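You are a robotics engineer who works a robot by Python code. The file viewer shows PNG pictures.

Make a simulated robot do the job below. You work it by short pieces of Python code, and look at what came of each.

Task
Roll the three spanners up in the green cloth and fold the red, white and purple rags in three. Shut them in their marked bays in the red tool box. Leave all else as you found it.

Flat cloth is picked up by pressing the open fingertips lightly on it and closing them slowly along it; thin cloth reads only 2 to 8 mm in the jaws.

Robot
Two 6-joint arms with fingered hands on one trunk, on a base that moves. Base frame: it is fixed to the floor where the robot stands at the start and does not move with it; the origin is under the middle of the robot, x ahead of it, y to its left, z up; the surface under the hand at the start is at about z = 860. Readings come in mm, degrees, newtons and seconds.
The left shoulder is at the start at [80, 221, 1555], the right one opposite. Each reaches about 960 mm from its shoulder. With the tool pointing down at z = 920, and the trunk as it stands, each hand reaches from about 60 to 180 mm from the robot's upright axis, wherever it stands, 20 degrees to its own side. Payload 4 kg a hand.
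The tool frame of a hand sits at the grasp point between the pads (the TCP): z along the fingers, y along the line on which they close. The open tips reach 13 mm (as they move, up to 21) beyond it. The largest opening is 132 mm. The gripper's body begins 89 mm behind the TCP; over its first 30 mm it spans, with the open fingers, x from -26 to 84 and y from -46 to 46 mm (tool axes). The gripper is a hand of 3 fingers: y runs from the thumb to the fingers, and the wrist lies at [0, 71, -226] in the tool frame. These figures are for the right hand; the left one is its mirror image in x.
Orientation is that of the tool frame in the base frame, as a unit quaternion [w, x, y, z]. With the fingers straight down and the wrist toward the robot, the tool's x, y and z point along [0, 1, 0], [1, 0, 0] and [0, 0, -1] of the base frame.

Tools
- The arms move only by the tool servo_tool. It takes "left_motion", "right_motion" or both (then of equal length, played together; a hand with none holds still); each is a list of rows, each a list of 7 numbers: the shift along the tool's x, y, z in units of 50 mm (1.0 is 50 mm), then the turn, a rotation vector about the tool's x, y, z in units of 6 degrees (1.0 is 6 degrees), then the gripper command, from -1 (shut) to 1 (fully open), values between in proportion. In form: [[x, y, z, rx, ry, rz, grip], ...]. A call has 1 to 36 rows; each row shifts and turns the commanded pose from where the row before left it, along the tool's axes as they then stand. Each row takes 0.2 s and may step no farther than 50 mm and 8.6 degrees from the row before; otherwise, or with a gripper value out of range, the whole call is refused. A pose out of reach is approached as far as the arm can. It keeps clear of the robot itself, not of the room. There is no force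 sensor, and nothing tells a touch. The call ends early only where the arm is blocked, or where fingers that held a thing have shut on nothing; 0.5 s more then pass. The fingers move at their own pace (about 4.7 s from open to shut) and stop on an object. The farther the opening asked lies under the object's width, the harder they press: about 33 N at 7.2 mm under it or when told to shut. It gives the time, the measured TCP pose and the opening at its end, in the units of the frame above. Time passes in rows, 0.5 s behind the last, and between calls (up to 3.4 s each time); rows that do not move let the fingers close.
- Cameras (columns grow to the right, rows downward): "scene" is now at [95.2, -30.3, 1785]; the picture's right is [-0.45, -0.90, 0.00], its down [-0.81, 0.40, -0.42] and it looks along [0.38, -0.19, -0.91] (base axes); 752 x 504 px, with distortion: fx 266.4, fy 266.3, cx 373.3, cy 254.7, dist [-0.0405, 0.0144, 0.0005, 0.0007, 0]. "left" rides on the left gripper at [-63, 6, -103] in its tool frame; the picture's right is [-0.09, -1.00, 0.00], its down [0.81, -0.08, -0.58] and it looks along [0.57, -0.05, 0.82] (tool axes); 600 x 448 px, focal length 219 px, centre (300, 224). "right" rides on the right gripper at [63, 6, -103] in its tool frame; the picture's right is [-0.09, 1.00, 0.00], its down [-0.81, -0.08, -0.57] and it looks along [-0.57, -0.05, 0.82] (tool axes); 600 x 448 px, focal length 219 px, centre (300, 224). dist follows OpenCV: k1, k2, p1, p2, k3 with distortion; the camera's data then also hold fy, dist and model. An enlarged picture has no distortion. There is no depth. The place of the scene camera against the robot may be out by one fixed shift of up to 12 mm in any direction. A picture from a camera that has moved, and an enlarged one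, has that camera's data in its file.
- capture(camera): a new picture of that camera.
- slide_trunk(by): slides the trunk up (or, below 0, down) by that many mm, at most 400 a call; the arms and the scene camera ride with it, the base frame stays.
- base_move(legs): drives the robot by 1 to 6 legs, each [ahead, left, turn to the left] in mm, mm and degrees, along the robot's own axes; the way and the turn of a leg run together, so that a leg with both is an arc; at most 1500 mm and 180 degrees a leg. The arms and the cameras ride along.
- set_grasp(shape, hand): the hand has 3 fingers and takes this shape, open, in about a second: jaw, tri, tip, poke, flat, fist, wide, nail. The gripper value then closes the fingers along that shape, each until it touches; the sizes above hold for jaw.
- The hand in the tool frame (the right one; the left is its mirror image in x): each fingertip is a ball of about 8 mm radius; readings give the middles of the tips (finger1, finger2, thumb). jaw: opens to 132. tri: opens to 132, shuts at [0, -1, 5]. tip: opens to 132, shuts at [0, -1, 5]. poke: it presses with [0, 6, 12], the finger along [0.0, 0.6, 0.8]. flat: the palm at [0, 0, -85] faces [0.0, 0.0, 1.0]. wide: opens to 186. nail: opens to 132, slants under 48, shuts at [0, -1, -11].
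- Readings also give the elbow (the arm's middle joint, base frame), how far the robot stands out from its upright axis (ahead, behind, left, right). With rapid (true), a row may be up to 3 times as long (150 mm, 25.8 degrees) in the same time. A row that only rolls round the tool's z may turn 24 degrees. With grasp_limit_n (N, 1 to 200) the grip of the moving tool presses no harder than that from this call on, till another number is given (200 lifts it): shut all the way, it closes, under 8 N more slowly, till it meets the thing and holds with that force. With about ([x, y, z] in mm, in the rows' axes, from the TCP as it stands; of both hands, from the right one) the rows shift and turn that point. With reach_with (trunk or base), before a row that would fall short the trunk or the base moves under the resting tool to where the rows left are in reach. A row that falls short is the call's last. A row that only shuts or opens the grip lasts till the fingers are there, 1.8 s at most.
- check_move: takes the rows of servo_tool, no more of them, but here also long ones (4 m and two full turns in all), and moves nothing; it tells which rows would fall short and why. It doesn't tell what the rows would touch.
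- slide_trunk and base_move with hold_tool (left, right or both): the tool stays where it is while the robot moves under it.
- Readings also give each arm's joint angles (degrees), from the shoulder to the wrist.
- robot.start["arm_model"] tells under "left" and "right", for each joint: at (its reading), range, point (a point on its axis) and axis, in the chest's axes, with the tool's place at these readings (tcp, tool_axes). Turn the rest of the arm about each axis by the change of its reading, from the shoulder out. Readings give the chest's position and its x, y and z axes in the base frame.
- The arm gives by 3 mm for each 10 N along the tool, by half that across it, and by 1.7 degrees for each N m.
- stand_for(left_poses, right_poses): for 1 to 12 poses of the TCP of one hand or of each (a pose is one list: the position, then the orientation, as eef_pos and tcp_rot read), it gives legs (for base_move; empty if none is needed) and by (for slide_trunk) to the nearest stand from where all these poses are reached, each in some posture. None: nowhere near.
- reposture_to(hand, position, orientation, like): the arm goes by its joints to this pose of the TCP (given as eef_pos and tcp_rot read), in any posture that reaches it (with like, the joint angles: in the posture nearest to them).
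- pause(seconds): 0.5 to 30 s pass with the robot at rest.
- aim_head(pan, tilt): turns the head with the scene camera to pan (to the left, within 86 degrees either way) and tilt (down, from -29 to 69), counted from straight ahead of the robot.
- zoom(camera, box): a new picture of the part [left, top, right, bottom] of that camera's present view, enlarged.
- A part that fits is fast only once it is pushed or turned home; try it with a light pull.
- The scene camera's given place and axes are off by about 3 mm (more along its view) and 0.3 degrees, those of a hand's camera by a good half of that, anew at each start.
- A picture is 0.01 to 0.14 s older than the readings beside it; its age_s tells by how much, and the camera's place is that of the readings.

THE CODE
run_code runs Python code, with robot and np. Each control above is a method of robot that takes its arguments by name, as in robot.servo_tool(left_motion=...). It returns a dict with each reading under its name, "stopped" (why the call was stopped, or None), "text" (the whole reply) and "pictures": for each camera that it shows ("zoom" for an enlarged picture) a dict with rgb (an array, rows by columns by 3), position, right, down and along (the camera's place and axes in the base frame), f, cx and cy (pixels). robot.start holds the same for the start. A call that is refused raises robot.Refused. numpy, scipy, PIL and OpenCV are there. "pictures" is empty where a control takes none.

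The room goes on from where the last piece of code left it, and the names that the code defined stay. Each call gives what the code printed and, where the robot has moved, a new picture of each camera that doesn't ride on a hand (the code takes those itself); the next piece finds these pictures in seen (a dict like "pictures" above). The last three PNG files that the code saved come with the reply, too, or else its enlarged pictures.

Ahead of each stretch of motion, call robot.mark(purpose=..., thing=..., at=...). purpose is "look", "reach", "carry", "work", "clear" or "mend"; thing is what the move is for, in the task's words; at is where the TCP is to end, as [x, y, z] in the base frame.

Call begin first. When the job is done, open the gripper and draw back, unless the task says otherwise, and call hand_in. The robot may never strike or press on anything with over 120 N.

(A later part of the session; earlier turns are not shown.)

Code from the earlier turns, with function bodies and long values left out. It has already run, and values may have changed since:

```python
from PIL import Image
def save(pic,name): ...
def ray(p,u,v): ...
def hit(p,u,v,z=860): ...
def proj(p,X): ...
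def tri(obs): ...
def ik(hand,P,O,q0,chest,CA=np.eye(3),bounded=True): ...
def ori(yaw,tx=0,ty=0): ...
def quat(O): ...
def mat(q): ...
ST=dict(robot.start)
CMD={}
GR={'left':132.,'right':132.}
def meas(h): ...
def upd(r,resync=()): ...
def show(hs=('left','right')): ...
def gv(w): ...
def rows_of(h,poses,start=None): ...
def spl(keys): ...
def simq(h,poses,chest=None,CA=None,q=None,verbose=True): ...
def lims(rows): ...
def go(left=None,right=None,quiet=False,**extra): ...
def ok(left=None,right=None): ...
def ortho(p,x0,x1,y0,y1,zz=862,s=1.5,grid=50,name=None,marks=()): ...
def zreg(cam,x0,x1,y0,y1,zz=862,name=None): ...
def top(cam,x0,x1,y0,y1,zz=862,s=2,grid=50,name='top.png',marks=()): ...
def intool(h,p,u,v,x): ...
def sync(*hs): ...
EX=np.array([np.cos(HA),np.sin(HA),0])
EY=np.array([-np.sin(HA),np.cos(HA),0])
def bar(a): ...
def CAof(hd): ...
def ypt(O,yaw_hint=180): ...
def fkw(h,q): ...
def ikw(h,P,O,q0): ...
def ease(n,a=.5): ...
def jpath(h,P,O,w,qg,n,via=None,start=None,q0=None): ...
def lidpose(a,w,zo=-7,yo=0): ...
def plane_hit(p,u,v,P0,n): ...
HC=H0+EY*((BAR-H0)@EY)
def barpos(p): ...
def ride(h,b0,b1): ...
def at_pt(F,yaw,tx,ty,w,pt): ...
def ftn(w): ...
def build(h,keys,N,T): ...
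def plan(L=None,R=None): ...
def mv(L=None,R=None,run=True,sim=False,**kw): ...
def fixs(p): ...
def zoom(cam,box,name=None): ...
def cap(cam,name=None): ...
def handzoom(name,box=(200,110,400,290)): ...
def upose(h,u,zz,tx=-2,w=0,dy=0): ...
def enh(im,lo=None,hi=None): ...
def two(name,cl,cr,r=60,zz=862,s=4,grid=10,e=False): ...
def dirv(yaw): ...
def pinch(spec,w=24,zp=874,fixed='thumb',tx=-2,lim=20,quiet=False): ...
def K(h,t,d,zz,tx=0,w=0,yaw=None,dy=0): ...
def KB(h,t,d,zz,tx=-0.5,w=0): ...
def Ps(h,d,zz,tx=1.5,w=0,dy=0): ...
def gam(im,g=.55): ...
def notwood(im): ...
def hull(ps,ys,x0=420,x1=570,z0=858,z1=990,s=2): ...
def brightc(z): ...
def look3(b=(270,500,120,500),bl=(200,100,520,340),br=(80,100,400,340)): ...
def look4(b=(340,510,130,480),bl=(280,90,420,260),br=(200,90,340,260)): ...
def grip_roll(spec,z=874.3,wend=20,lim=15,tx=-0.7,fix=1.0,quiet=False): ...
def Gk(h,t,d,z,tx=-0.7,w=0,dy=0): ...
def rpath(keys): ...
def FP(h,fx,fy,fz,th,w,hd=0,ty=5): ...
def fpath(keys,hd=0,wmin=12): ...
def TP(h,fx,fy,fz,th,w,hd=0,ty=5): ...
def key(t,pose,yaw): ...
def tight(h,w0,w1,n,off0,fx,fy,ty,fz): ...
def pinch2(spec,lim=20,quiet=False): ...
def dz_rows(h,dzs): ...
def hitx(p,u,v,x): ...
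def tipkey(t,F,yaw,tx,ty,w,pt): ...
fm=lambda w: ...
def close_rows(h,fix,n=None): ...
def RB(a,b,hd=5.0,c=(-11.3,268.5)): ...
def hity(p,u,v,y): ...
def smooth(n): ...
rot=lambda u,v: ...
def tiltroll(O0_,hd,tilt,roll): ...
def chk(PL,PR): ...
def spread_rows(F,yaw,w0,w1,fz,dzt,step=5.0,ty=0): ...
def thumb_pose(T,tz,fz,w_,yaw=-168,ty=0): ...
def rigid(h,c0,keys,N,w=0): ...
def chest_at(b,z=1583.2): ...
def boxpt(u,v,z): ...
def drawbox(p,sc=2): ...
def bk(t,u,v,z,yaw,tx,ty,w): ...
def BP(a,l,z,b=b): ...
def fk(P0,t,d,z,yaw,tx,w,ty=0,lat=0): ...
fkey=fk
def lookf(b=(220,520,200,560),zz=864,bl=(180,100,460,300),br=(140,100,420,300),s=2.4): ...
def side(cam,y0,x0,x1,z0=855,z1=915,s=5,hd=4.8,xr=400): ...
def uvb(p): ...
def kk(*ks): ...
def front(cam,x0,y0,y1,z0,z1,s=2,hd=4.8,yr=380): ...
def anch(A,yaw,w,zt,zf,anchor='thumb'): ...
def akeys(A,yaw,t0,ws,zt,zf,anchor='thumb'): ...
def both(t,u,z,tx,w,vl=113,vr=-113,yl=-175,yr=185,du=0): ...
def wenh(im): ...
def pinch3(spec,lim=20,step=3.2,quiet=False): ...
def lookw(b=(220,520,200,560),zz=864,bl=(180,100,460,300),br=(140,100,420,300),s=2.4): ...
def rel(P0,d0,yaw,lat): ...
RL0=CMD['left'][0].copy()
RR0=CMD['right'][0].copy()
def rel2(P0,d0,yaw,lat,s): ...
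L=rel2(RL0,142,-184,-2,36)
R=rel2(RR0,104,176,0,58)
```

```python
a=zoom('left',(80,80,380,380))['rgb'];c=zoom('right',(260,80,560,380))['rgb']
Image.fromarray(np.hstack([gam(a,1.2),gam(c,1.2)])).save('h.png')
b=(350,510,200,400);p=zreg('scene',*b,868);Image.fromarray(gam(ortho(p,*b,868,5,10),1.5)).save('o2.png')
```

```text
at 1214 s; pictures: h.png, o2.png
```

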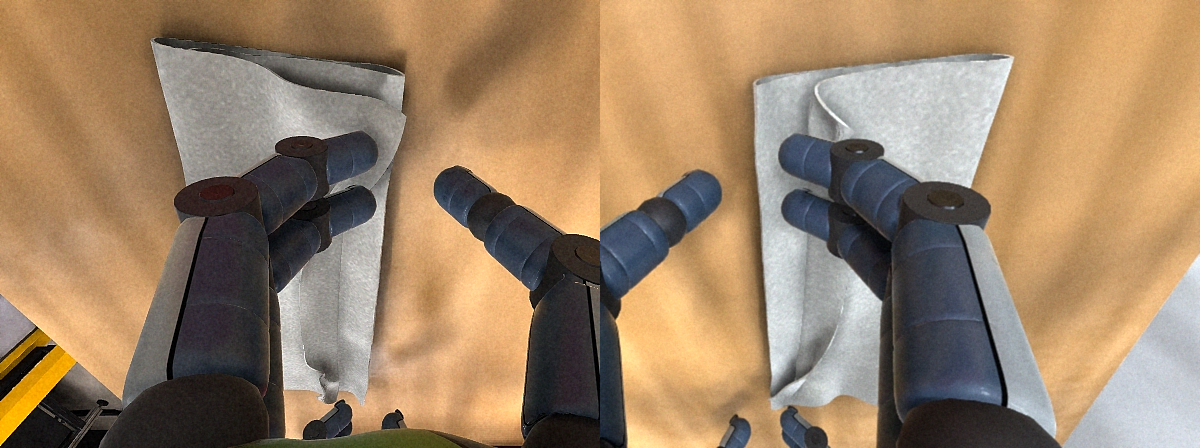

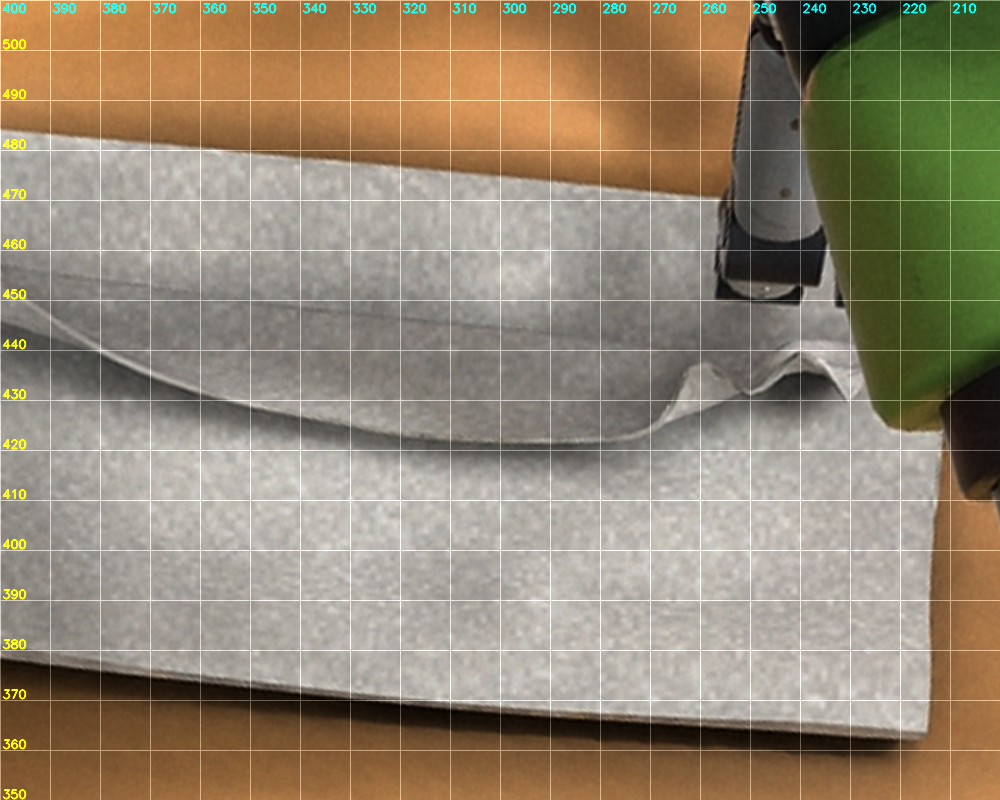

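```python
robot.mark(purpose="work",thing="white rag: flatten the hem",at=[428,277,880])
A=np.array([378,282.]);yaw=175
P,tx=anch(A,yaw,6,877.3,873.8,'fingers')
R=[(5,P[0]+22,P[1]-6,P[2]+26,yaw,tx,0,8),(7,P[0]+2,P[1],P[2]+14,yaw,tx,0,6),(9,*P,yaw,tx,0,6),(10,*P,yaw,tx,0,6)]+akeys(A,yaw,11,list(np.arange(11,88,5.)),877.3,873.8,'fingers')
R+= [(R[-1][0]+1,*R[-1][1:])]
print(R[2],R[-1])
if mv(None,R,run=False,sim=True): mv(None,R)
lookw(b=(300,560,180,540),bl=(80,80,380,380),br=(150,80,450,380))
```

```text
(9, np.float64(388.6960178489759), np.float64(281.06421969334366), np.float64(880.1639231133055), 175, 5.5280985438216925, 0, 6) (27, np.float64(428.9802054750893), np.float64(277.5398099567075), np.float64(880.1957293951036), 175, 1.2252415350140666, 0, np.float64(86.0))
right max err 0.0 max dq 4 qmin [ -29.8  -18.4    0.   107.   -31.9  -63.8 -152.4] qmax [ -15.8   -8.7    0.   114.5  -17.7  -59.5 -132.3]
ok 27
t 1219.3 stopped None base [-13.8, 353.0, 4.9] chest [-11.7, 353.4, 1483.3]
right [428.4 277.7 879.9] err [-0.6  0.2 -0.3] rot err [0.1 0.2 0.1] w 85.2 q [-23.3, -11.9, 0.0, 107.6, -24.0, -61.7, -141.9] tips [[12.2, 51.4, 5.1], [-12.1, 50.8, 4.6], [-0.4, -51.9, 3.9]]
at 1219 s; pictures: scene, h.png, o2.png
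```

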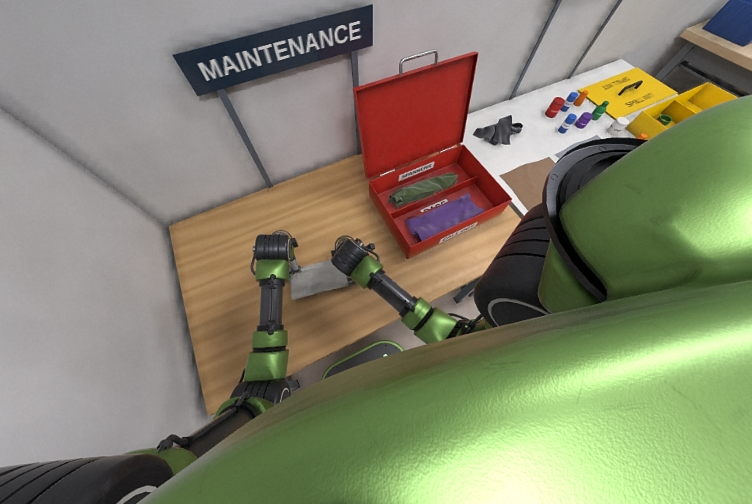

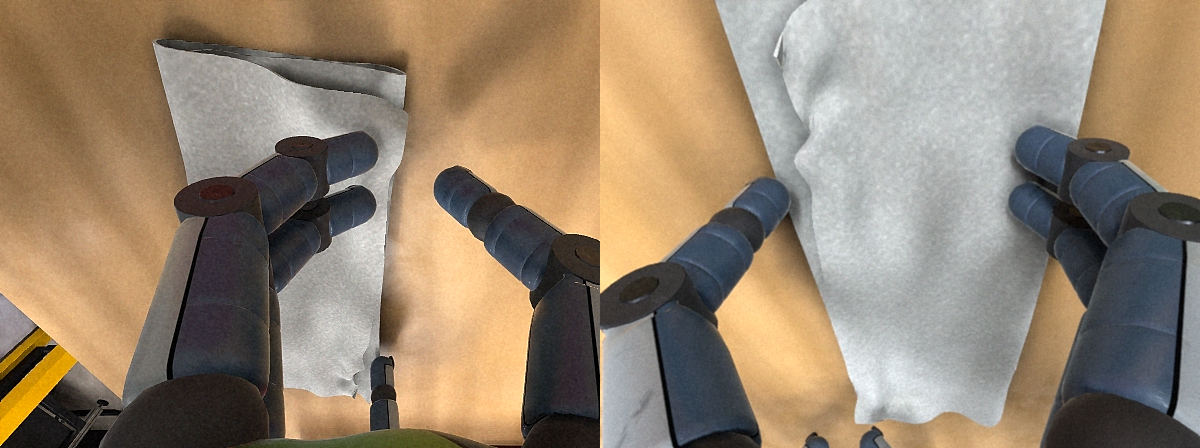

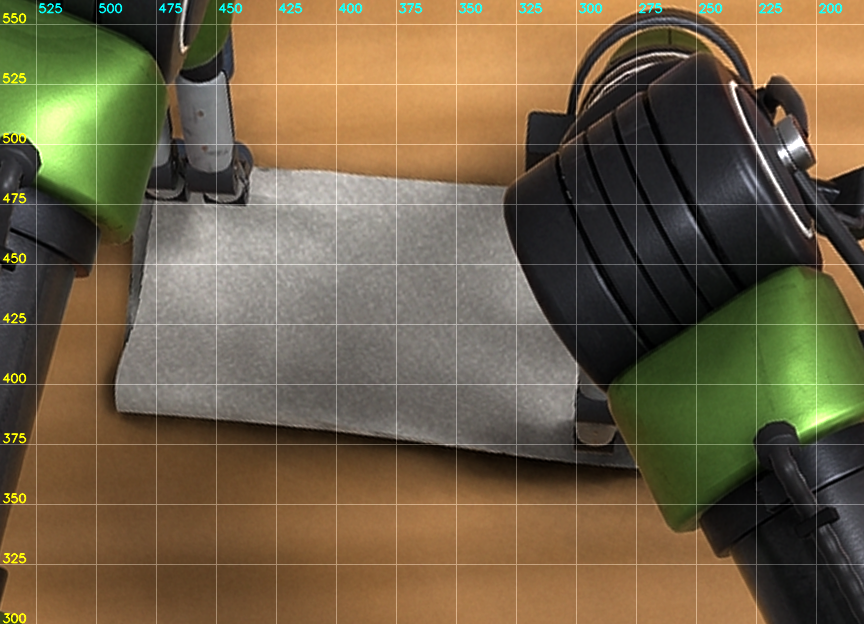

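```python
c=zoom('right',(170,0,370,200))['rgb'];c2=cap('right')['rgb']
Image.fromarray(gam(c,1.3)).save('h.png');Image.fromarray(gam(c2,1.2)).save('h2.png')
b=(350,500,190,300);p=zreg('right',*b,868);Image.fromarray(gam(ortho(p,*b,868,5,10),1.3)).save('o2.png')
```

```text
at 1219 s; pictures: h.png, h2.png, o2.png
```

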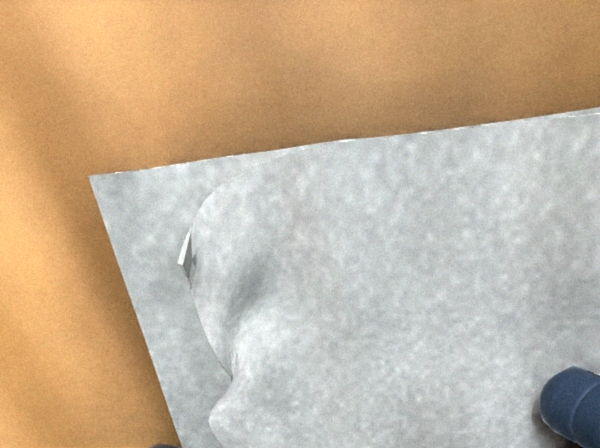

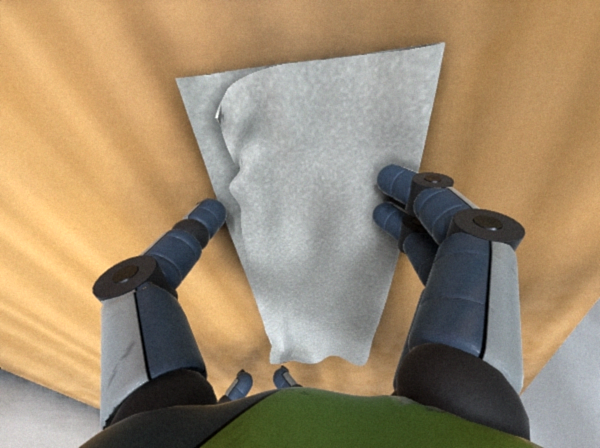

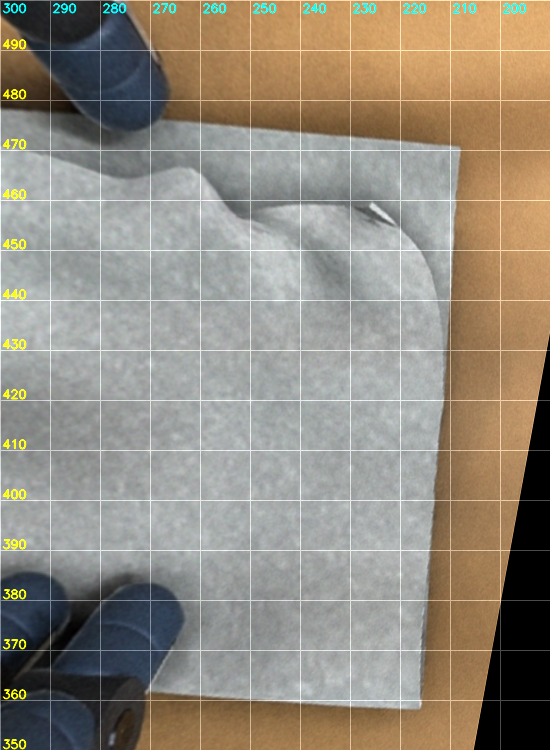

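```python
def prow(s,n):
    yaw=s['yaw'];w=s['w'];d=dirv(yaw)[:2];E=np.array(s['E'],float);th=s.get('th',2.0);z0=861.0+8-s.get('press',2.5);gap=s.get('gap',11)
    A=E+d*(gap-(w+17));zt,zf=z0,z0+th
    def pose(wi,dz=0):
        P,tx=anch(A,yaw,max(wi,22),zt,zf,'fingers');O=ori(yaw,tx)
        if wi<22: P=P-np.r_[d,0]*(22-wi)/2*.8
        return (P+[0,0,dz],O,wi),tx
    return pose(w,18),[pose(w,9)[0],pose(w,3)[0],pose(w)[0],pose(w)[0]]+[pose(max(0,w*(1-i/n)))[0] for i in range(1,n+1)]+[pose(0)[0]]*2
sl=dict(E=(490,455),yaw=-184.7,w=42,th=6,press=2.4,gap=11.5);sr=dict(E=(472.7,237),yaw=175.3,w=42,th=6,press=2.4,gap=11.5)
(pl,txl),rl=prow(sl,13);(pr,txr),rr=prow(sr,13)
print(pl[0],txl,pr[0],txr,rl[-1][0],ypt(rl[-1][1],-184))
P=CMD['right'][0]
L=[(9,*pl[0],-184.7,txl,0,42)]
R=[(2,P[0]+1,P[1]-1,P[2]+12,175,0,0,77),(9,*pr[0],175.3,txr,0,42)]
robot.mark(purpose="reach",thing="folded white rag: far long edge",at=[460,455,875])
if mv(L,R,run=False,sim=True):
    ps=plan(L,R);go(list(ps['left'])+rl,list(ps['right'])+rr,grasp_limit_n=22)
lookw(b=(300,560,180,540))
```

```text
[472.3 456.5 892.2] -7.109682691731684 [455.  238.5 892.2] -7.109682691731684 [453.8 458.  874.2] [-184.7  -10.8   -0. ]
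left max err 0.0 max dq 1 qmin [ -22.8    3.4    0.    95.    -9.4  -66.5 -166.3] qmax [ -22.2    3.7    0.    96.    -7.4  -63.5 -164.7]
right max err 0.0 max dq 2 qmin [ -22.7  -11.     0.   104.6  -23.1  -68.8 -156.9] qmax [ -12.2   -5.4    0.   108.5  -12.4  -63.2 -143.2]
ok 9
STOPPED t: 1220.7
left_eef_pos: [482.6, 452.6, 898.7]
left_tcp_rot: [-0.026, -0.679, 0.733, 0.031]
left_grip_width: 41.2
left_shape: jaw
left_fingertips: [[-11.8, 28.8, 6.8], [12.2, 28.7, 4.9], [0.1, -29.5, 4.0]]
left_joint angles: [-22.9, 3.0, 0.0, 96.5, -8.9, -65.1, -165.1]
left_elbow: [102.0, 562.0, 1111.1]
right_eef_pos: [435.5, 268.4, 892.0]
right_tcp_rot: [-0.013, -0.676, 0.737, 0.014]
right_grip_width: 41.5
right_shape: jaw
right_fingertips: [[11.5, 27.8, 5.5], [-11.6, 28.2, 5.2], [0.0, -29.8, 4.7]]
right_joint angles: [-20.1, -9.9, 0.0, 108.4, -19.5, -65.9, -147.5]
right_elbow: [60.0, 129.0, 1107.0]
left joints allow a turn about the tool's z of: [0.0, -100.0]
right joints allow a turn about the tool's z of: [80.0, -10.0]
trunk travel left (down, up): [-736.0, 104.0]
robot x, y, heading: [-13.8, 353.0, 4.9]
stands out: [580.0, 290.0, 310.0, 310.0]
chest position: [-11.5, 353.5, 1483.3]
chest axes: [[0.9964, 0.0845, -0.0017], [-0.0845, 0.9964, 0.0002], [0.0017, 0.0, 1.0]]
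head pan, tilt: [-26.5, 64.9]
stopped in row 5 (right hand): the held thing left the tool; the commanded pose is now the measured one
t 1220.7 stopped stopped in row 5 (right hand): the held thing left the tool; the commanded pose is now the measured one base [-13.8, 353.0, 4.9] chest [-11.5, 353.5, 1483.3]
left [482.6 452.6 898.7] err [28.8 -5.4 24.5] rot err [-0.3 -6.1  0.3] w 41.2 q [-22.9, 3.0, 0.0, 96.5, -8.9, -65.1, -165.1] tips [[-11.8, 28.8, 6.8], [12.2, 28.7, 4.9], [0.1, -29.5, 4.0]]
right [435.5 268.4 892. ] err [-1.  28.4 17.8] rot err [-0.7 -8.6 -0.2] w 41.5 q [-20.1, -9.9, 0.0, 108.4, -19.5, -65.9, -147.5] tips [[11.5, 27.8, 5.5], [-11.6, 28.2, 5.2], [0.0, -29.8, 4.7]]
at 1221 s; pictures: scene, h.png, o2.png
```

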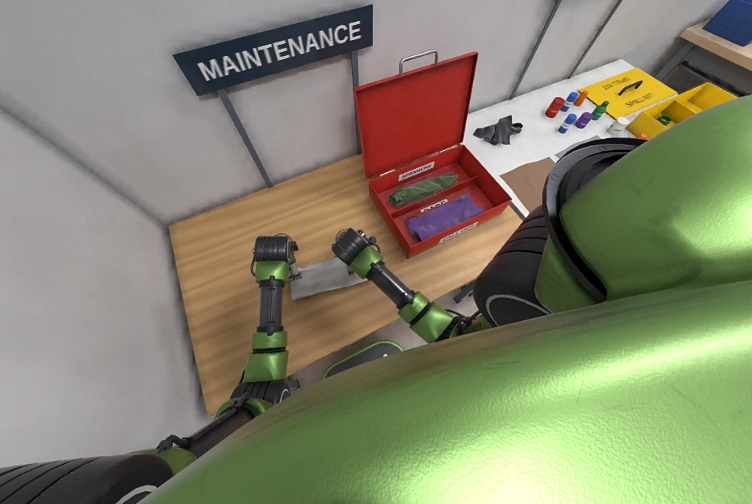

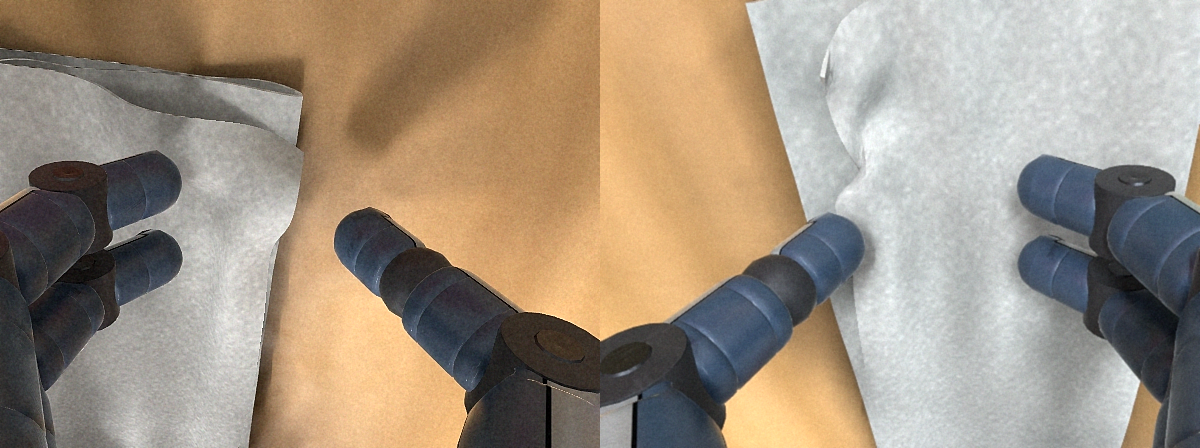

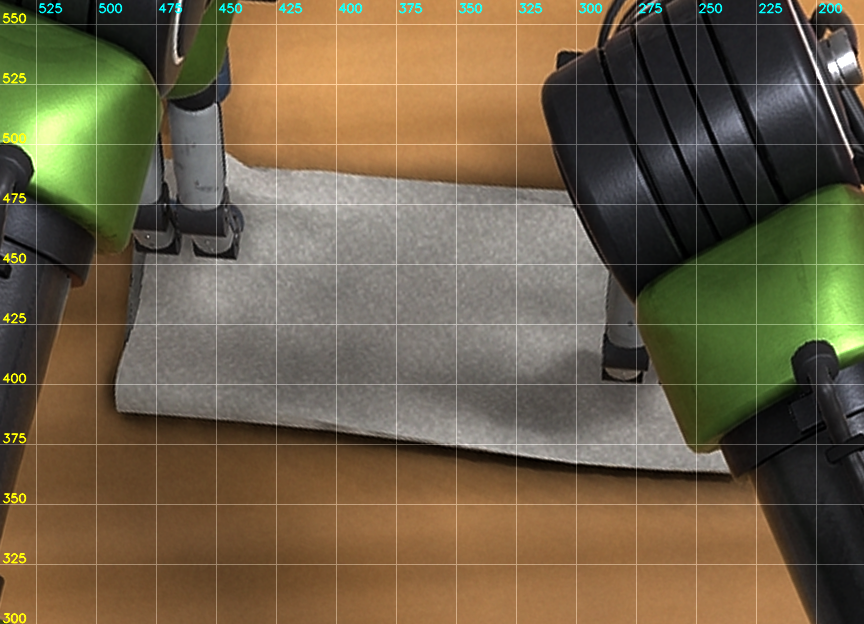

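```python
sync('left','right');GR['left']=42;GR['right']=42
two('t.png',(470,460),(455,240),r=55,zz=867,s=5)
```

```text
at 1221 s; pictures: t.png
```

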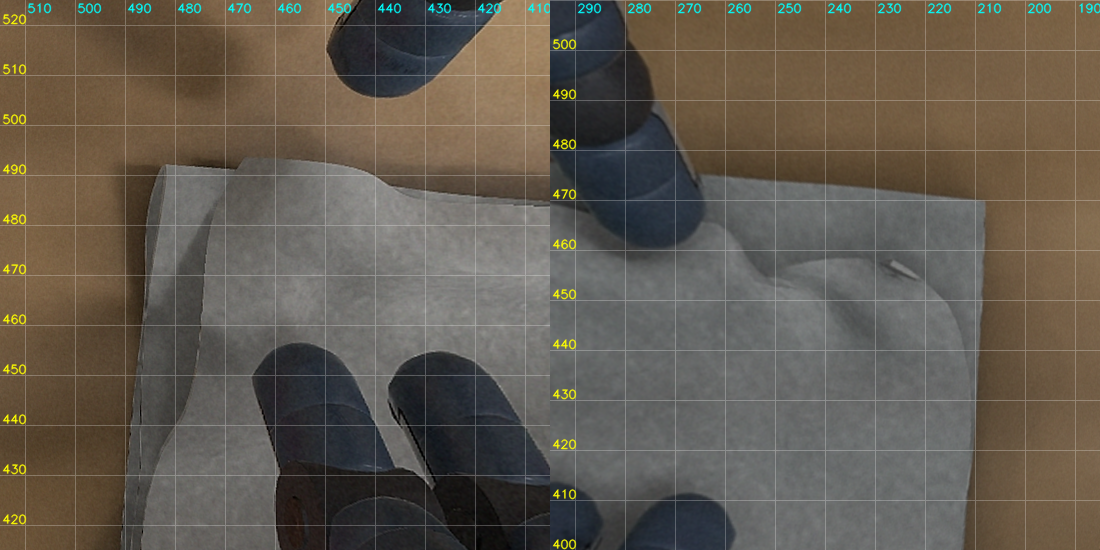

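```python
sl=dict(E=(492,453),yaw=-184.7,w=42,th=6,press=2.4,gap=11);sr=dict(E=(473,238),yaw=175.3,w=42,th=6,press=2.4,gap=11.5)
(pl,txl),rl=prow(sl,13);(pr,txr),rr=prow(sr,13)
L=[(3,*pl[0],-184.7,txl,0,42)]
R=[(3,*pr[0],175.3,txr,0,42)]
if mv(L,R,run=False,sim=True):
    ps=plan(L,R);go(list(ps['left'])+rl,list(ps['right'])+rr,grasp_limit_n=22)
lookw(b=(300,560,180,540))
```

```text
left max err 0.0 max dq 1 qmin [ -22.7    3.6    0.    94.7   -8.4  -66.4 -166.1] qmax [ -22.4    3.7    0.    95.2   -7.6  -65.4 -165.5]
right max err 0.0 max dq 3 qmin [ -17.1   -8.1    0.   104.6  -16.8  -68.9 -156.8] qmax [ -12.3   -5.3    0.   106.8  -12.5  -66.6 -150.9]
ok 3
t 1225.2 stopped None base [-13.8, 353.0, 4.9] chest [-11.7, 353.4, 1483.3]
left [455.2 455.7 874.9] err [-0.1 -0.3  0.7] rot err [ 0.  -0.1  0.1] w 11.0 q [-22.7, 2.5, 0.0, 93.9, -6.9, -67.8, -165.9] tips [[-11.7, 7.2, 2.6], [12.0, 7.8, 3.2], [0.0, -5.4, 0.0]]
right [436.7 241.1 875.4] err [-0.1  0.1  1.2] rot err [ 0.  -0.1  0.1] w 12.0 q [-12.8, -6.5, 0.0, 103.6, -11.4, -69.9, -156.4] tips [[11.8, 9.3, 2.5], [-11.9, 10.7, 2.7], [-0.9, -8.3, 0.9]]
at 1225 s; pictures: scene, h.png, o2.png
```

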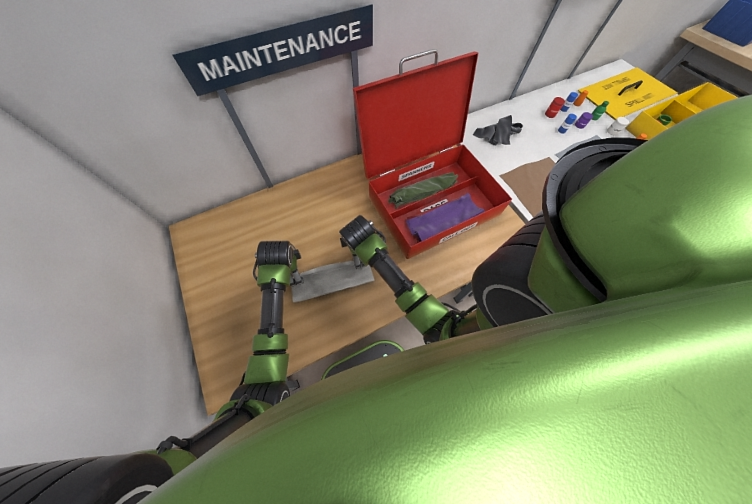

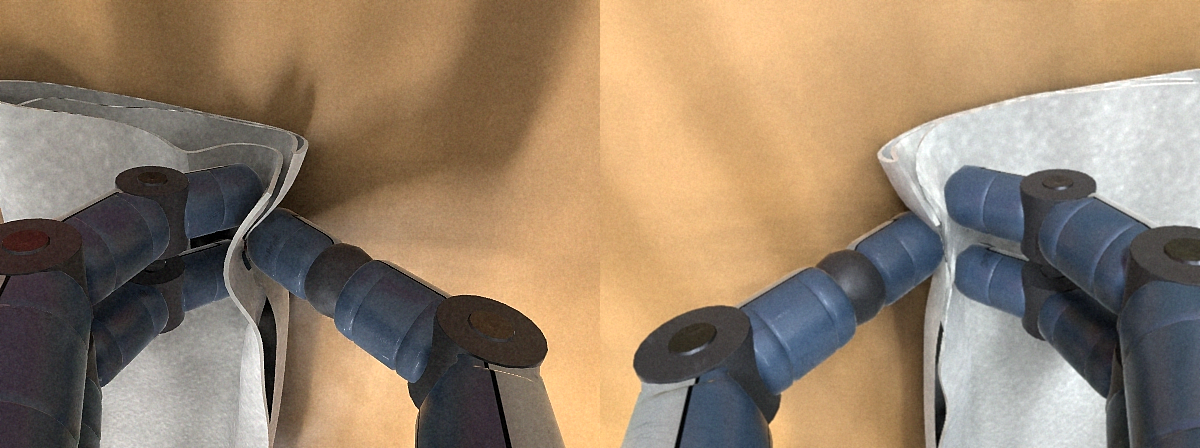

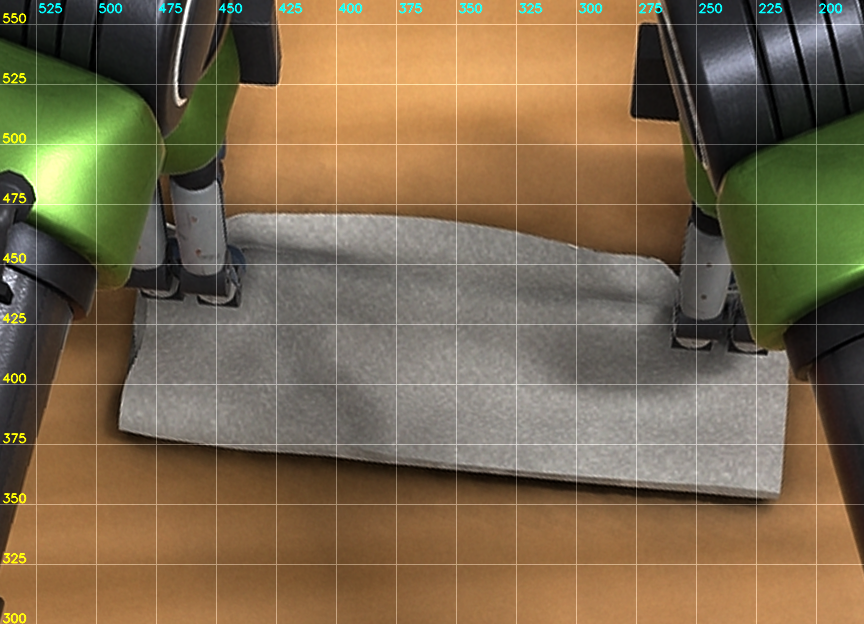

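```python
robot.mark(purpose="carry",thing="folded white rag to the RAGS bay",at=[497,483,1075])
PL=CMD['left'][0].copy();PR=CMD['right'][0].copy();D=np.linalg.norm((PL-PR)[:2]);print(D)
def pair(t,cx,cy,hd,z,tx,D=D,w=0):
    e=np.array([-np.sin(np.radians(hd)),np.cos(np.radians(hd))])*D/2
    return (t,cx+e[0],cy+e[1],z,-180+hd,tx,0,w),(t,cx-e[0],cy-e[1],z,180+hd,tx,0,w)
c=(PL+PR)/2
L,R=kk(pair(3,c[0]-5,c[1],-4.8,892,-10),pair(7,c[0]-18,c[1]+2,-4,945,-9),pair(11,c[0]+5,c[1]+10,0,1012,-8),pair(17,506.5,376,5,1072,-8))
if mv(L,R,run=False,sim=True): mv(L,R)
a=cap('left')['rgb'];c_=cap('right')['rgb']
Image.fromarray(np.hstack([gam(a,1.1),gam(c_,1.1)])).save('h.png')
```

```text
215.83542496310915
left max err 0.0 max dq 3 qmin [ -23.4    0.2    0.    93.8   -9.8  -96.2 -166.1] qmax [ -18.5   14.4    0.   115.    -6.8  -68.  -164.9]
right max err 0.0 max dq 3 qmin [ -14.2   -8.1    0.   103.5  -11.8  -96.2 -170.1] qmax [ -12.6   12.9    0.   120.5   -6.6  -70.1 -156.4]
ok 17
t 1229.3 stopped None base [-13.8, 353.0, 4.9] chest [-10.8, 353.6, 1483.3]
left [ 496.4  484.2 1072.9] err [-0.7  0.7  0.9] rot err [ 0.   0.1 -0.1] w 10.2 q [-18.6, 13.8, 0.0, 113.8, -9.8, -96.9, -165.3] tips [[-11.8, 7.2, 3.3], [12.0, 7.8, 3.2], [0.0, -5.4, 0.0]]
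right [ 515.9  268.6 1072.4] err [-0.   0.1  0.4] rot err [-0.2 -0.1 -0.2] w 11.6 q [-13.1, 12.4, 0.0, 115.8, -7.2, -96.6, -169.9] tips [[11.8, 9.3, 2.5], [-11.9, 10.7, 2.7], [-0.9, -8.3, 0.9]]
at 1229 s; pictures: scene, h.png
```

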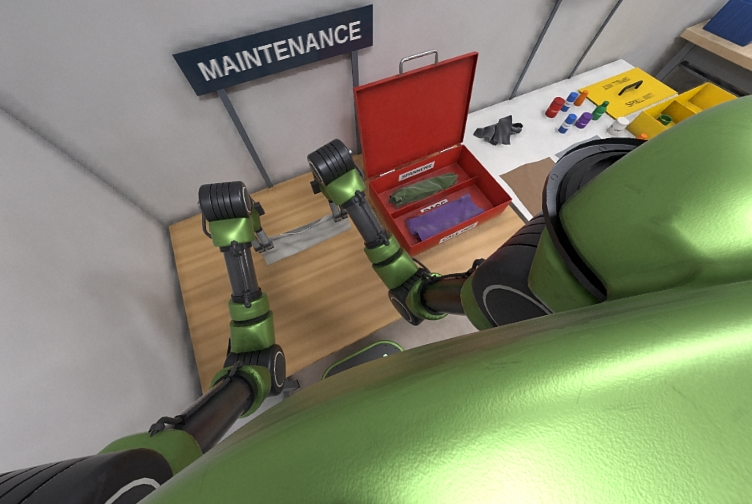

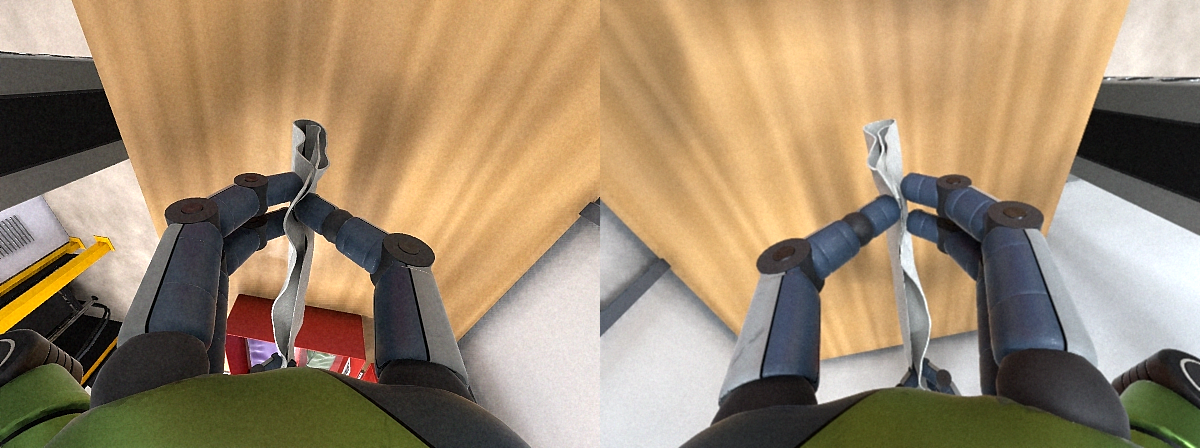

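```python
robot.mark(purpose="carry",thing="folded white rag to the RAGS bay",at=[448,-8,1072])
b0=list(ST['robot x, y, heading']) if 'robot x, y, heading' in ST else None
print(b0,[k for k in ST if 'robot' in k or 'base' in k])
r=robot.base_move(legs=[[-91,-485,0.2]]);upd(r);b1=list(ST['robot x, y, heading']);print(b1,r['stopped'])
for h in('left','right'): ride(h,b0,b1)
show(('left','right'))
print([uvb(CMD[h][0]) for h in CMD])
a=cap('left')['rgb'];c_=cap('right')['rgb']
Image.fromarray(np.hstack([gam(a,1.0),gam(c_,1.0)])).save('h.png')
```

```text
[-13.8, 353.0, 4.9] ['robot x, y, heading']
[-60.3, -144.4, 4.8] None
t 1232.2 stopped None base [-60.3, -144.4, 4.8] chest [-58.7, -147.6, 1483.3]
left [ 448.4  -13.7 1072.9] err [-2.4  1.1  0.9] rot err [ 0.2 -0.   0.2] w 10.2 q [-18.5, 13.8, 0.0, 113.8, -9.8, -96.8, -165.4] tips [[-11.8, 7.2, 3.3], [12.0, 7.8, 3.2], [0.0, -5.4, 0.0]]
right [ 468.8 -228.6 1072.7] err [-0.5  1.2  0.7] rot err [-0.  -0.1  0.1] w 11.6 q [-13.2, 12.5, 0.0, 115.7, -7.3, -96.7, -169.7] tips [[11.8, 9.3, 2.5], [-11.9, 10.7, 2.7], [-0.9, -8.3, 0.9]]
[array([-246.5,  107.9, 1072. ]), array([-247.6, -107.9, 1072. ])]
at 1232 s; pictures: scene, h.png
```

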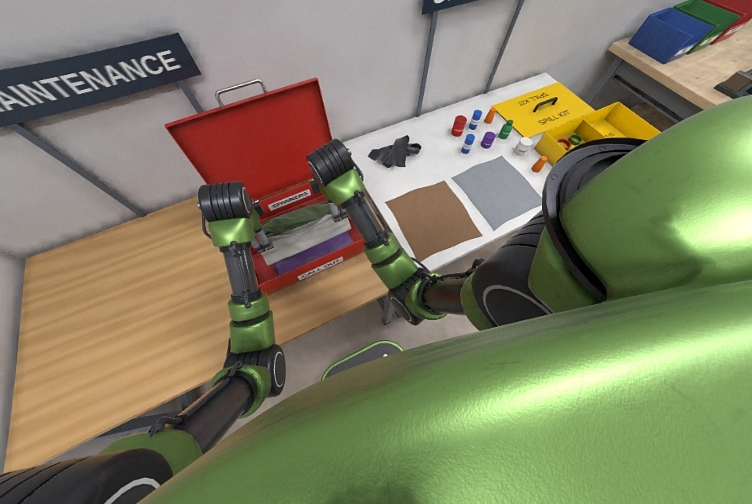

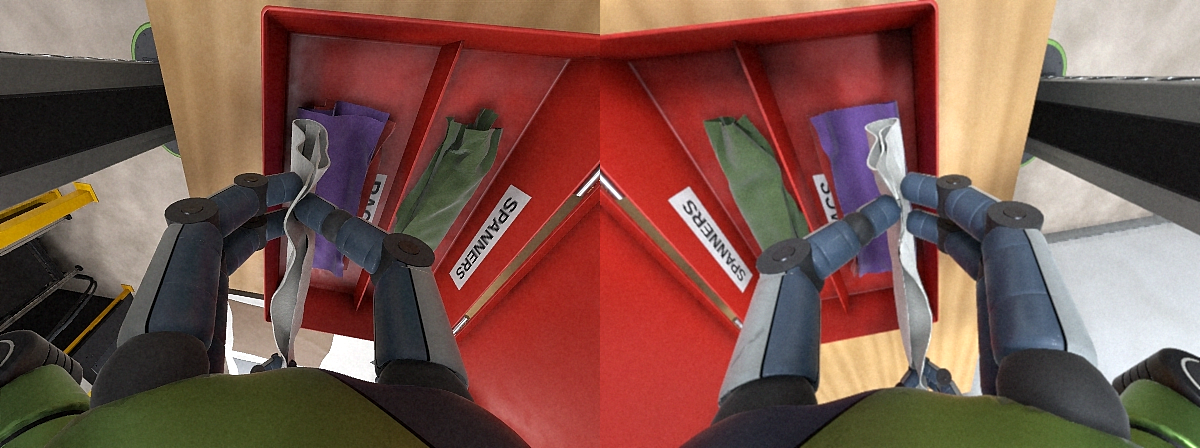

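```python
ims=[]
for h in('left','right'):
    p=cap(h);ims.append(np.array(drawbox(p,1)) if not isinstance(drawbox(p,1),np.ndarray) else drawbox(p,1))
Image.fromarray(np.hstack(ims)).save('h.png')
def boxortho(p,z,ub=(-330,20),vb=(-230,230),s=2.2,g=25):
    import cv2
    us=np.arange(ub[1],ub[0],-1/s);vs=np.arange(vb[1],vb[0],-1/s);U,V=np.meshgrid(us,vs,indexing='ij')
    P=np.array(HC)[None,None,:]*[1,1,0]+U[...,None]*np.r_[EX[:2],0]+V[...,None]*np.r_[EY[:2],0]+[0,0,z]
    d=P-np.array(p['position']);X=d@np.array(p['right']);Y=d@np.array(p['down']);Z=d@np.array(p['along'])
    mx=(p['cx']+p['f']*X/Z).astype(np.float32);my=(p['cy']+p['f']*Y/Z).astype(np.float32)
    im=cv2.remap(np.ascontiguousarray(p['rgb']),mx,my,cv2.INTER_LINEAR)
    ov=im.copy()
    for u in range(int(np.ceil(ub[0]/g)*g),ub[1],g):
        y=int((ub[1]-u)*s);cv2.line(ov,(0,y),(im.shape[1],y),(255,255,255),1)
    for v in range(int(np.ceil(vb[0]/g)*g),vb[1],g):
        x=int((vb[1]-v)*s);cv2.line(ov,(x,0),(x,im.shape[0]),(255,255,255),1)
    im=cv2.addWeighted(im,.75,ov,.25,0)
    for u in range(int(np.ceil(ub[0]/g)*g),ub[1],g): cv2.putText(im,str(u),(0,int((ub[1]-u)*s)),0,.4,(255,255,0),1)
    for v in range(int(np.ceil(vb[0]/g)*g),vb[1],g): cv2.putText(im,str(v),(int((vb[1]-v)*s),12),0,.4,(0,255,255),1)
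    return im
pl=zoom('left',(180,60,460,340));pr=zoom('right',(140,60,420,340))
Image.fromarray(np.hstack([boxortho(pl,885,(-330,-120),(-20,220),2.5),boxortho(pr,885,(-330,-120),(-220,20),2.5)])).save('o.png')
```

```text
at 1233 s; pictures: h.png, o.png
```

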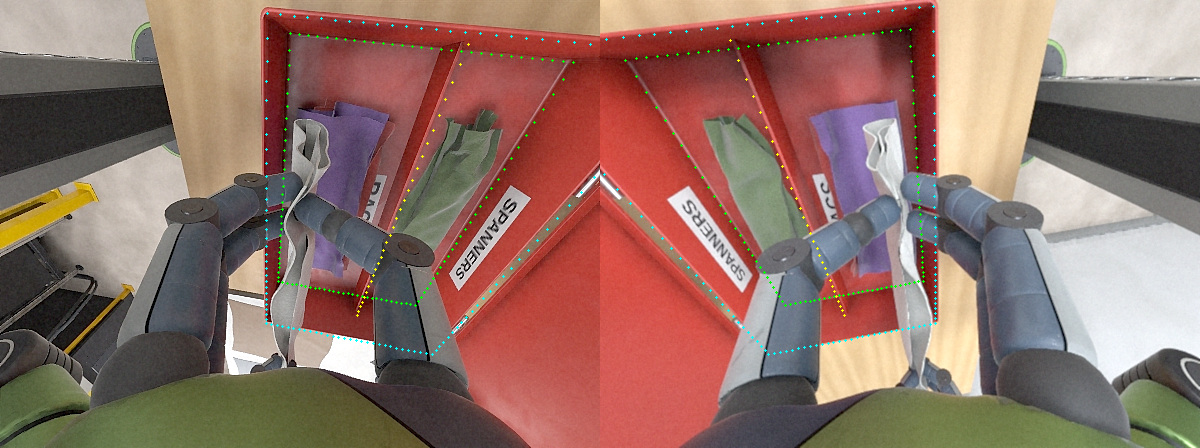

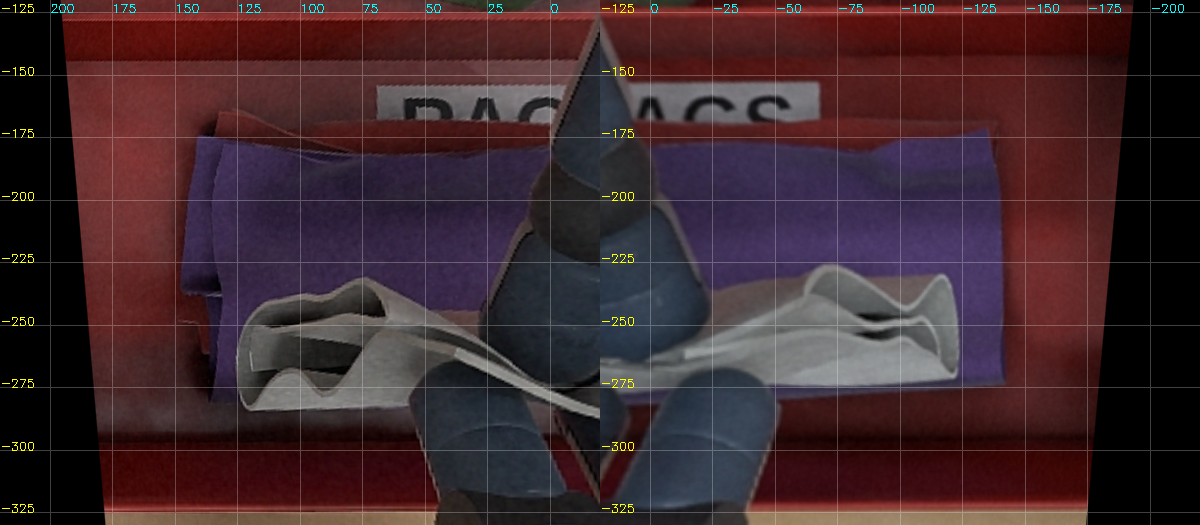

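```python
robot.mark(purpose="carry",thing="folded white rag onto the stack in the RAGS bay",at=list(boxpt(-200,108,909)))
b_=lambda t,u,z,tx,w=0,dv_=0: both(t,u,z,tx,w,107.9+dv_,-107.9-dv_)
L,R=kk(b_(4,-260,1025,-13),b_(7,-266,986,-17),b_(10,-253,955,-16),b_(13,-226,927,-13),b_(17,-200,909,-12))
if mv(L,R,run=False,sim=True): mv(L,R)
a=cap('left')['rgb'];c_=cap('right')['rgb']
Image.fromarray(np.hstack([gam(a,.9),gam(c_,.9)])).save('h.png')
cs=[boxpt(u,v,890) for u in(-320,-110) for v in(-200,200)];cs=np.array(cs)
p=zreg('scene',cs[:,0].min(),cs[:,0].max(),cs[:,1].min(),cs[:,1].max(),890);Image.fromarray(boxortho(p,895,(-330,-110),(-200,200),2.5)).save('o.png')
```

```text
left max err 0.0 max dq 3 qmin [ -18.3   11.5    0.    81.2   -9.1  -95.5 -165. ] qmax [ -16.    16.5    0.   111.2   -6.6  -70.9 -163.1]
right max err 0.0 max dq 3 qmin [ -12.7   10.     0.    83.4   -6.6  -95.7 -169.7] qmax [ -11.    15.     0.   113.4   -4.8  -71.1 -168.4]
ok 17
t 1236.8 stopped None base [-60.3, -144.4, 4.8] chest [-57.4, -143.2, 1483.3]
left [494.6  -7.1 909.4] err [-2.5  3.5  0.4] rot err [-0.1  0.3 -0. ] w 10.2 q [-16.1, 15.5, 0.0, 83.2, -7.7, -72.0, -163.3] tips [[-11.8, 7.2, 3.3], [12.0, 7.8, 3.2], [0.0, -5.4, 0.0]]
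right [ 516.5 -222.8  909.9] err [-0.2  2.7  0.9] rot err [-0.3  0.   0. ] w 11.6 q [-11.3, 14.2, 0.0, 85.0, -5.9, -71.7, -168.3] tips [[11.8, 9.3, 2.5], [-12.5, 9.0, 3.8], [-0.9, -8.3, 0.9]]
at 1237 s; pictures: scene, h.png, o.png
```

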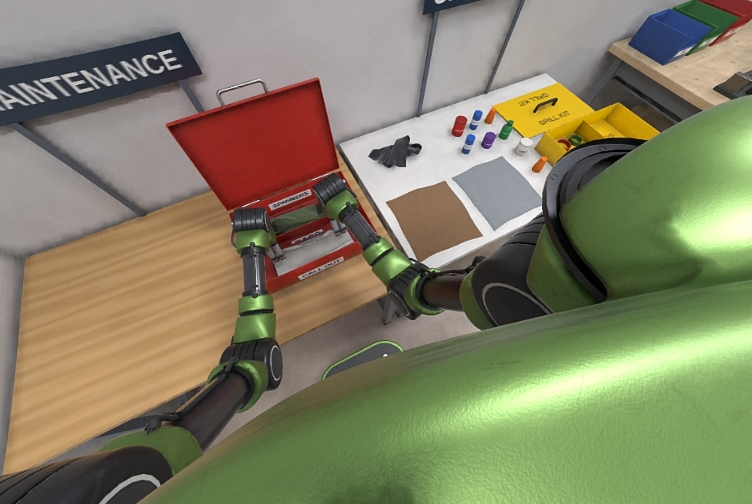

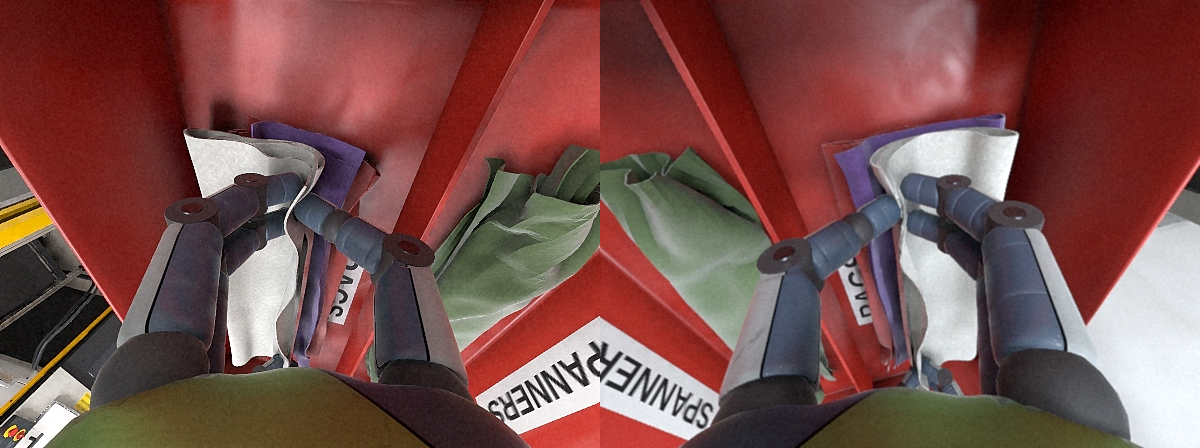

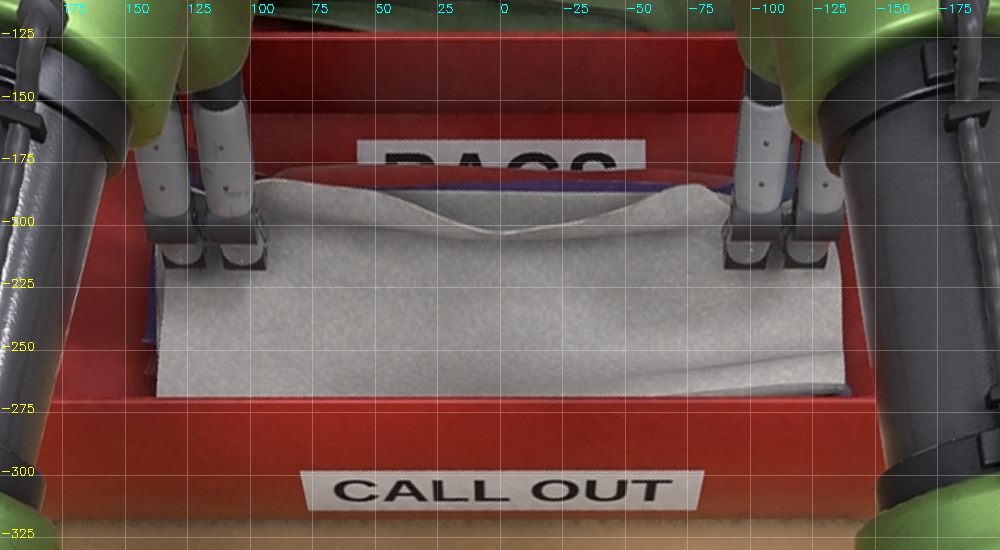

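```python
a=zoom('left',(150,80,410,274))['rgb'];c_=zoom('right',(190,80,450,274))['rgb']
Image.fromarray(np.hstack([gam(a,1.1),gam(c_,1.1)])).save('h.png')
pl=zoom('left',(120,60,420,360));pr=zoom('right',(180,60,480,360))
Image.fromarray(np.hstack([boxortho(pl,888,(-320,-140),(20,190),3.5),boxortho(pr,888,(-320,-140),(-190,-20),3.5)])).save('o.png')
```

```text
at 1237 s; pictures: h.png, o.png
```

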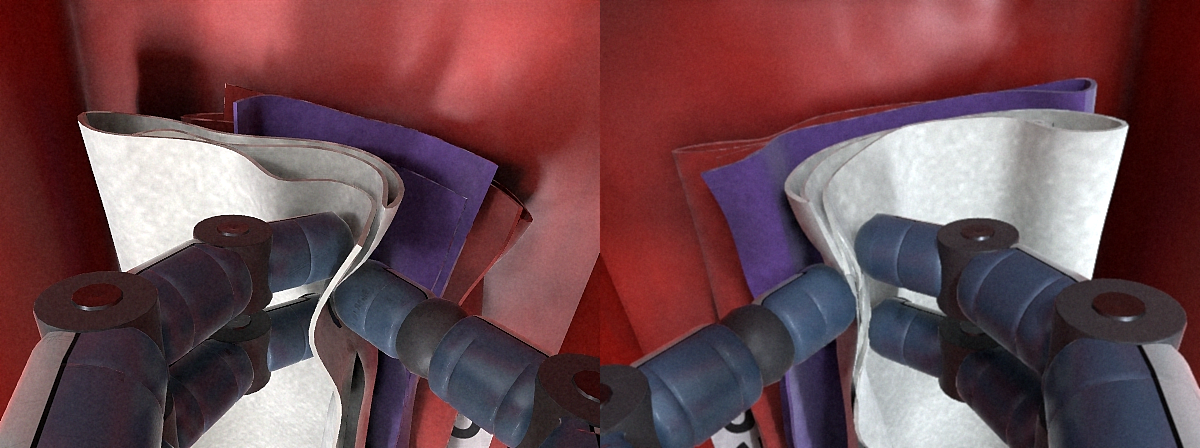

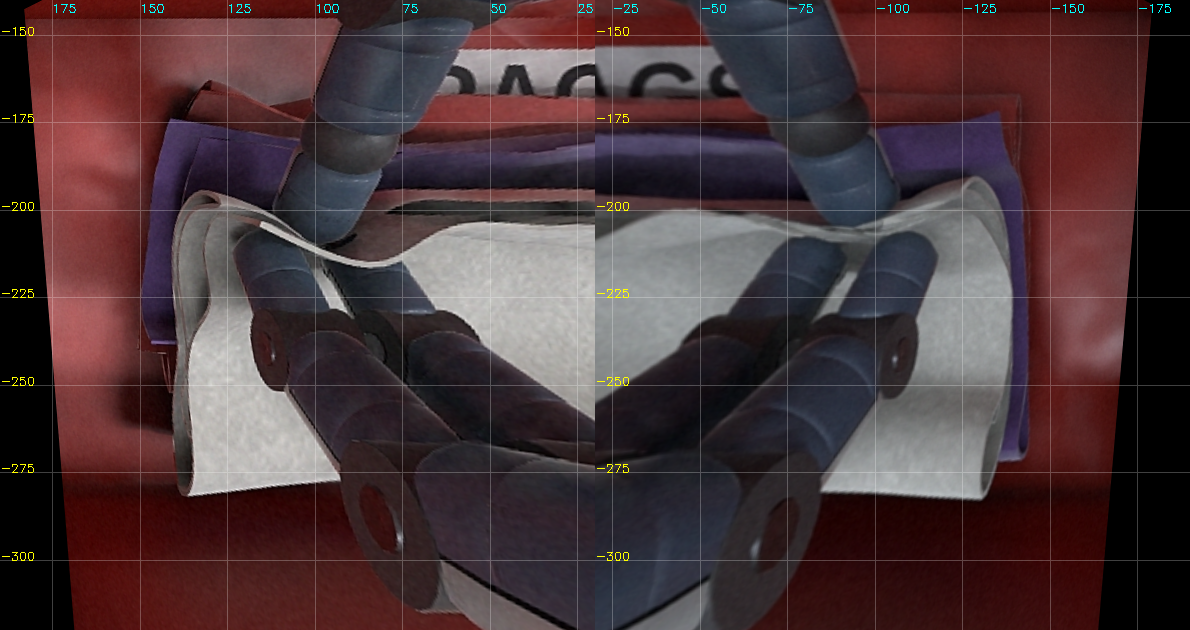

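```python
robot.mark(purpose="clear",thing="white rag: let go in the RAGS bay",at=list(boxpt(-215,108,1030)))
L,R=kk(b_(2,-196,905,-11,0),b_(6,-194,904.5,-3,21),b_(10,-177,908,12,20),b_(13,-166,920,16,20),b_(16,-162,957,10,21),b_(21,-205,1035,0,22))
if mv(L,R,run=False,sim=True): mv(L,R)
a=zoom('left',(150,60,450,284))['rgb'];c_=zoom('right',(150,60,450,284))['rgb']
Image.fromarray(np.hstack([gam(a,1.0),gam(c_,1.0)])).save('h.png')
p=zreg('scene',cs[:,0].min(),cs[:,0].max(),cs[:,1].min(),cs[:,1].max(),890);Image.fromarray(boxortho(p,892,(-330,-110),(-200,200),2.5)).save('o.png')
```

```text
left max err 0.0 max dq 5 qmin [ -19.3    5.2    0.    80.7  -22.9  -81.  -163.8] qmax [ -16.4   16.6    0.   106.7   -8.2  -44.8 -152.2]
right max err 0.0 max dq 5 qmin [ -12.6    3.2    0.    83.2  -15.4  -80.7 -169.5] qmax [ -10.6   14.9    0.   109.    -5.3  -43.  -161.4]
ok 21
t 1242.4 stopped None base [-60.3, -144.4, 4.8] chest [-58.0, -143.3, 1483.3]
left [ 489.4   -7.6 1036.2] err [-2.8  3.4  1.2] rot err [-0.1  0.1  0.1] w 21.4 q [-18.1, 11.8, 0.0, 108.4, -11.7, -81.7, -164.1] tips [[-12.5, 19.0, 5.4], [12.0, 17.3, 4.9], [0.5, -20.1, 3.5]]
right [ 511.7 -222.8 1036. ] err [-0.   3.1  1. ] rot err [-0.2 -0.1 -0.1] w 20.1 q [-12.8, 10.6, 0.0, 109.9, -8.5, -81.1, -169.0] tips [[11.4, 19.0, 4.5], [-12.3, 18.8, 4.6], [0.6, -20.2, 4.3]]
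at 1242 s; pictures: scene, h.png, o.png
```

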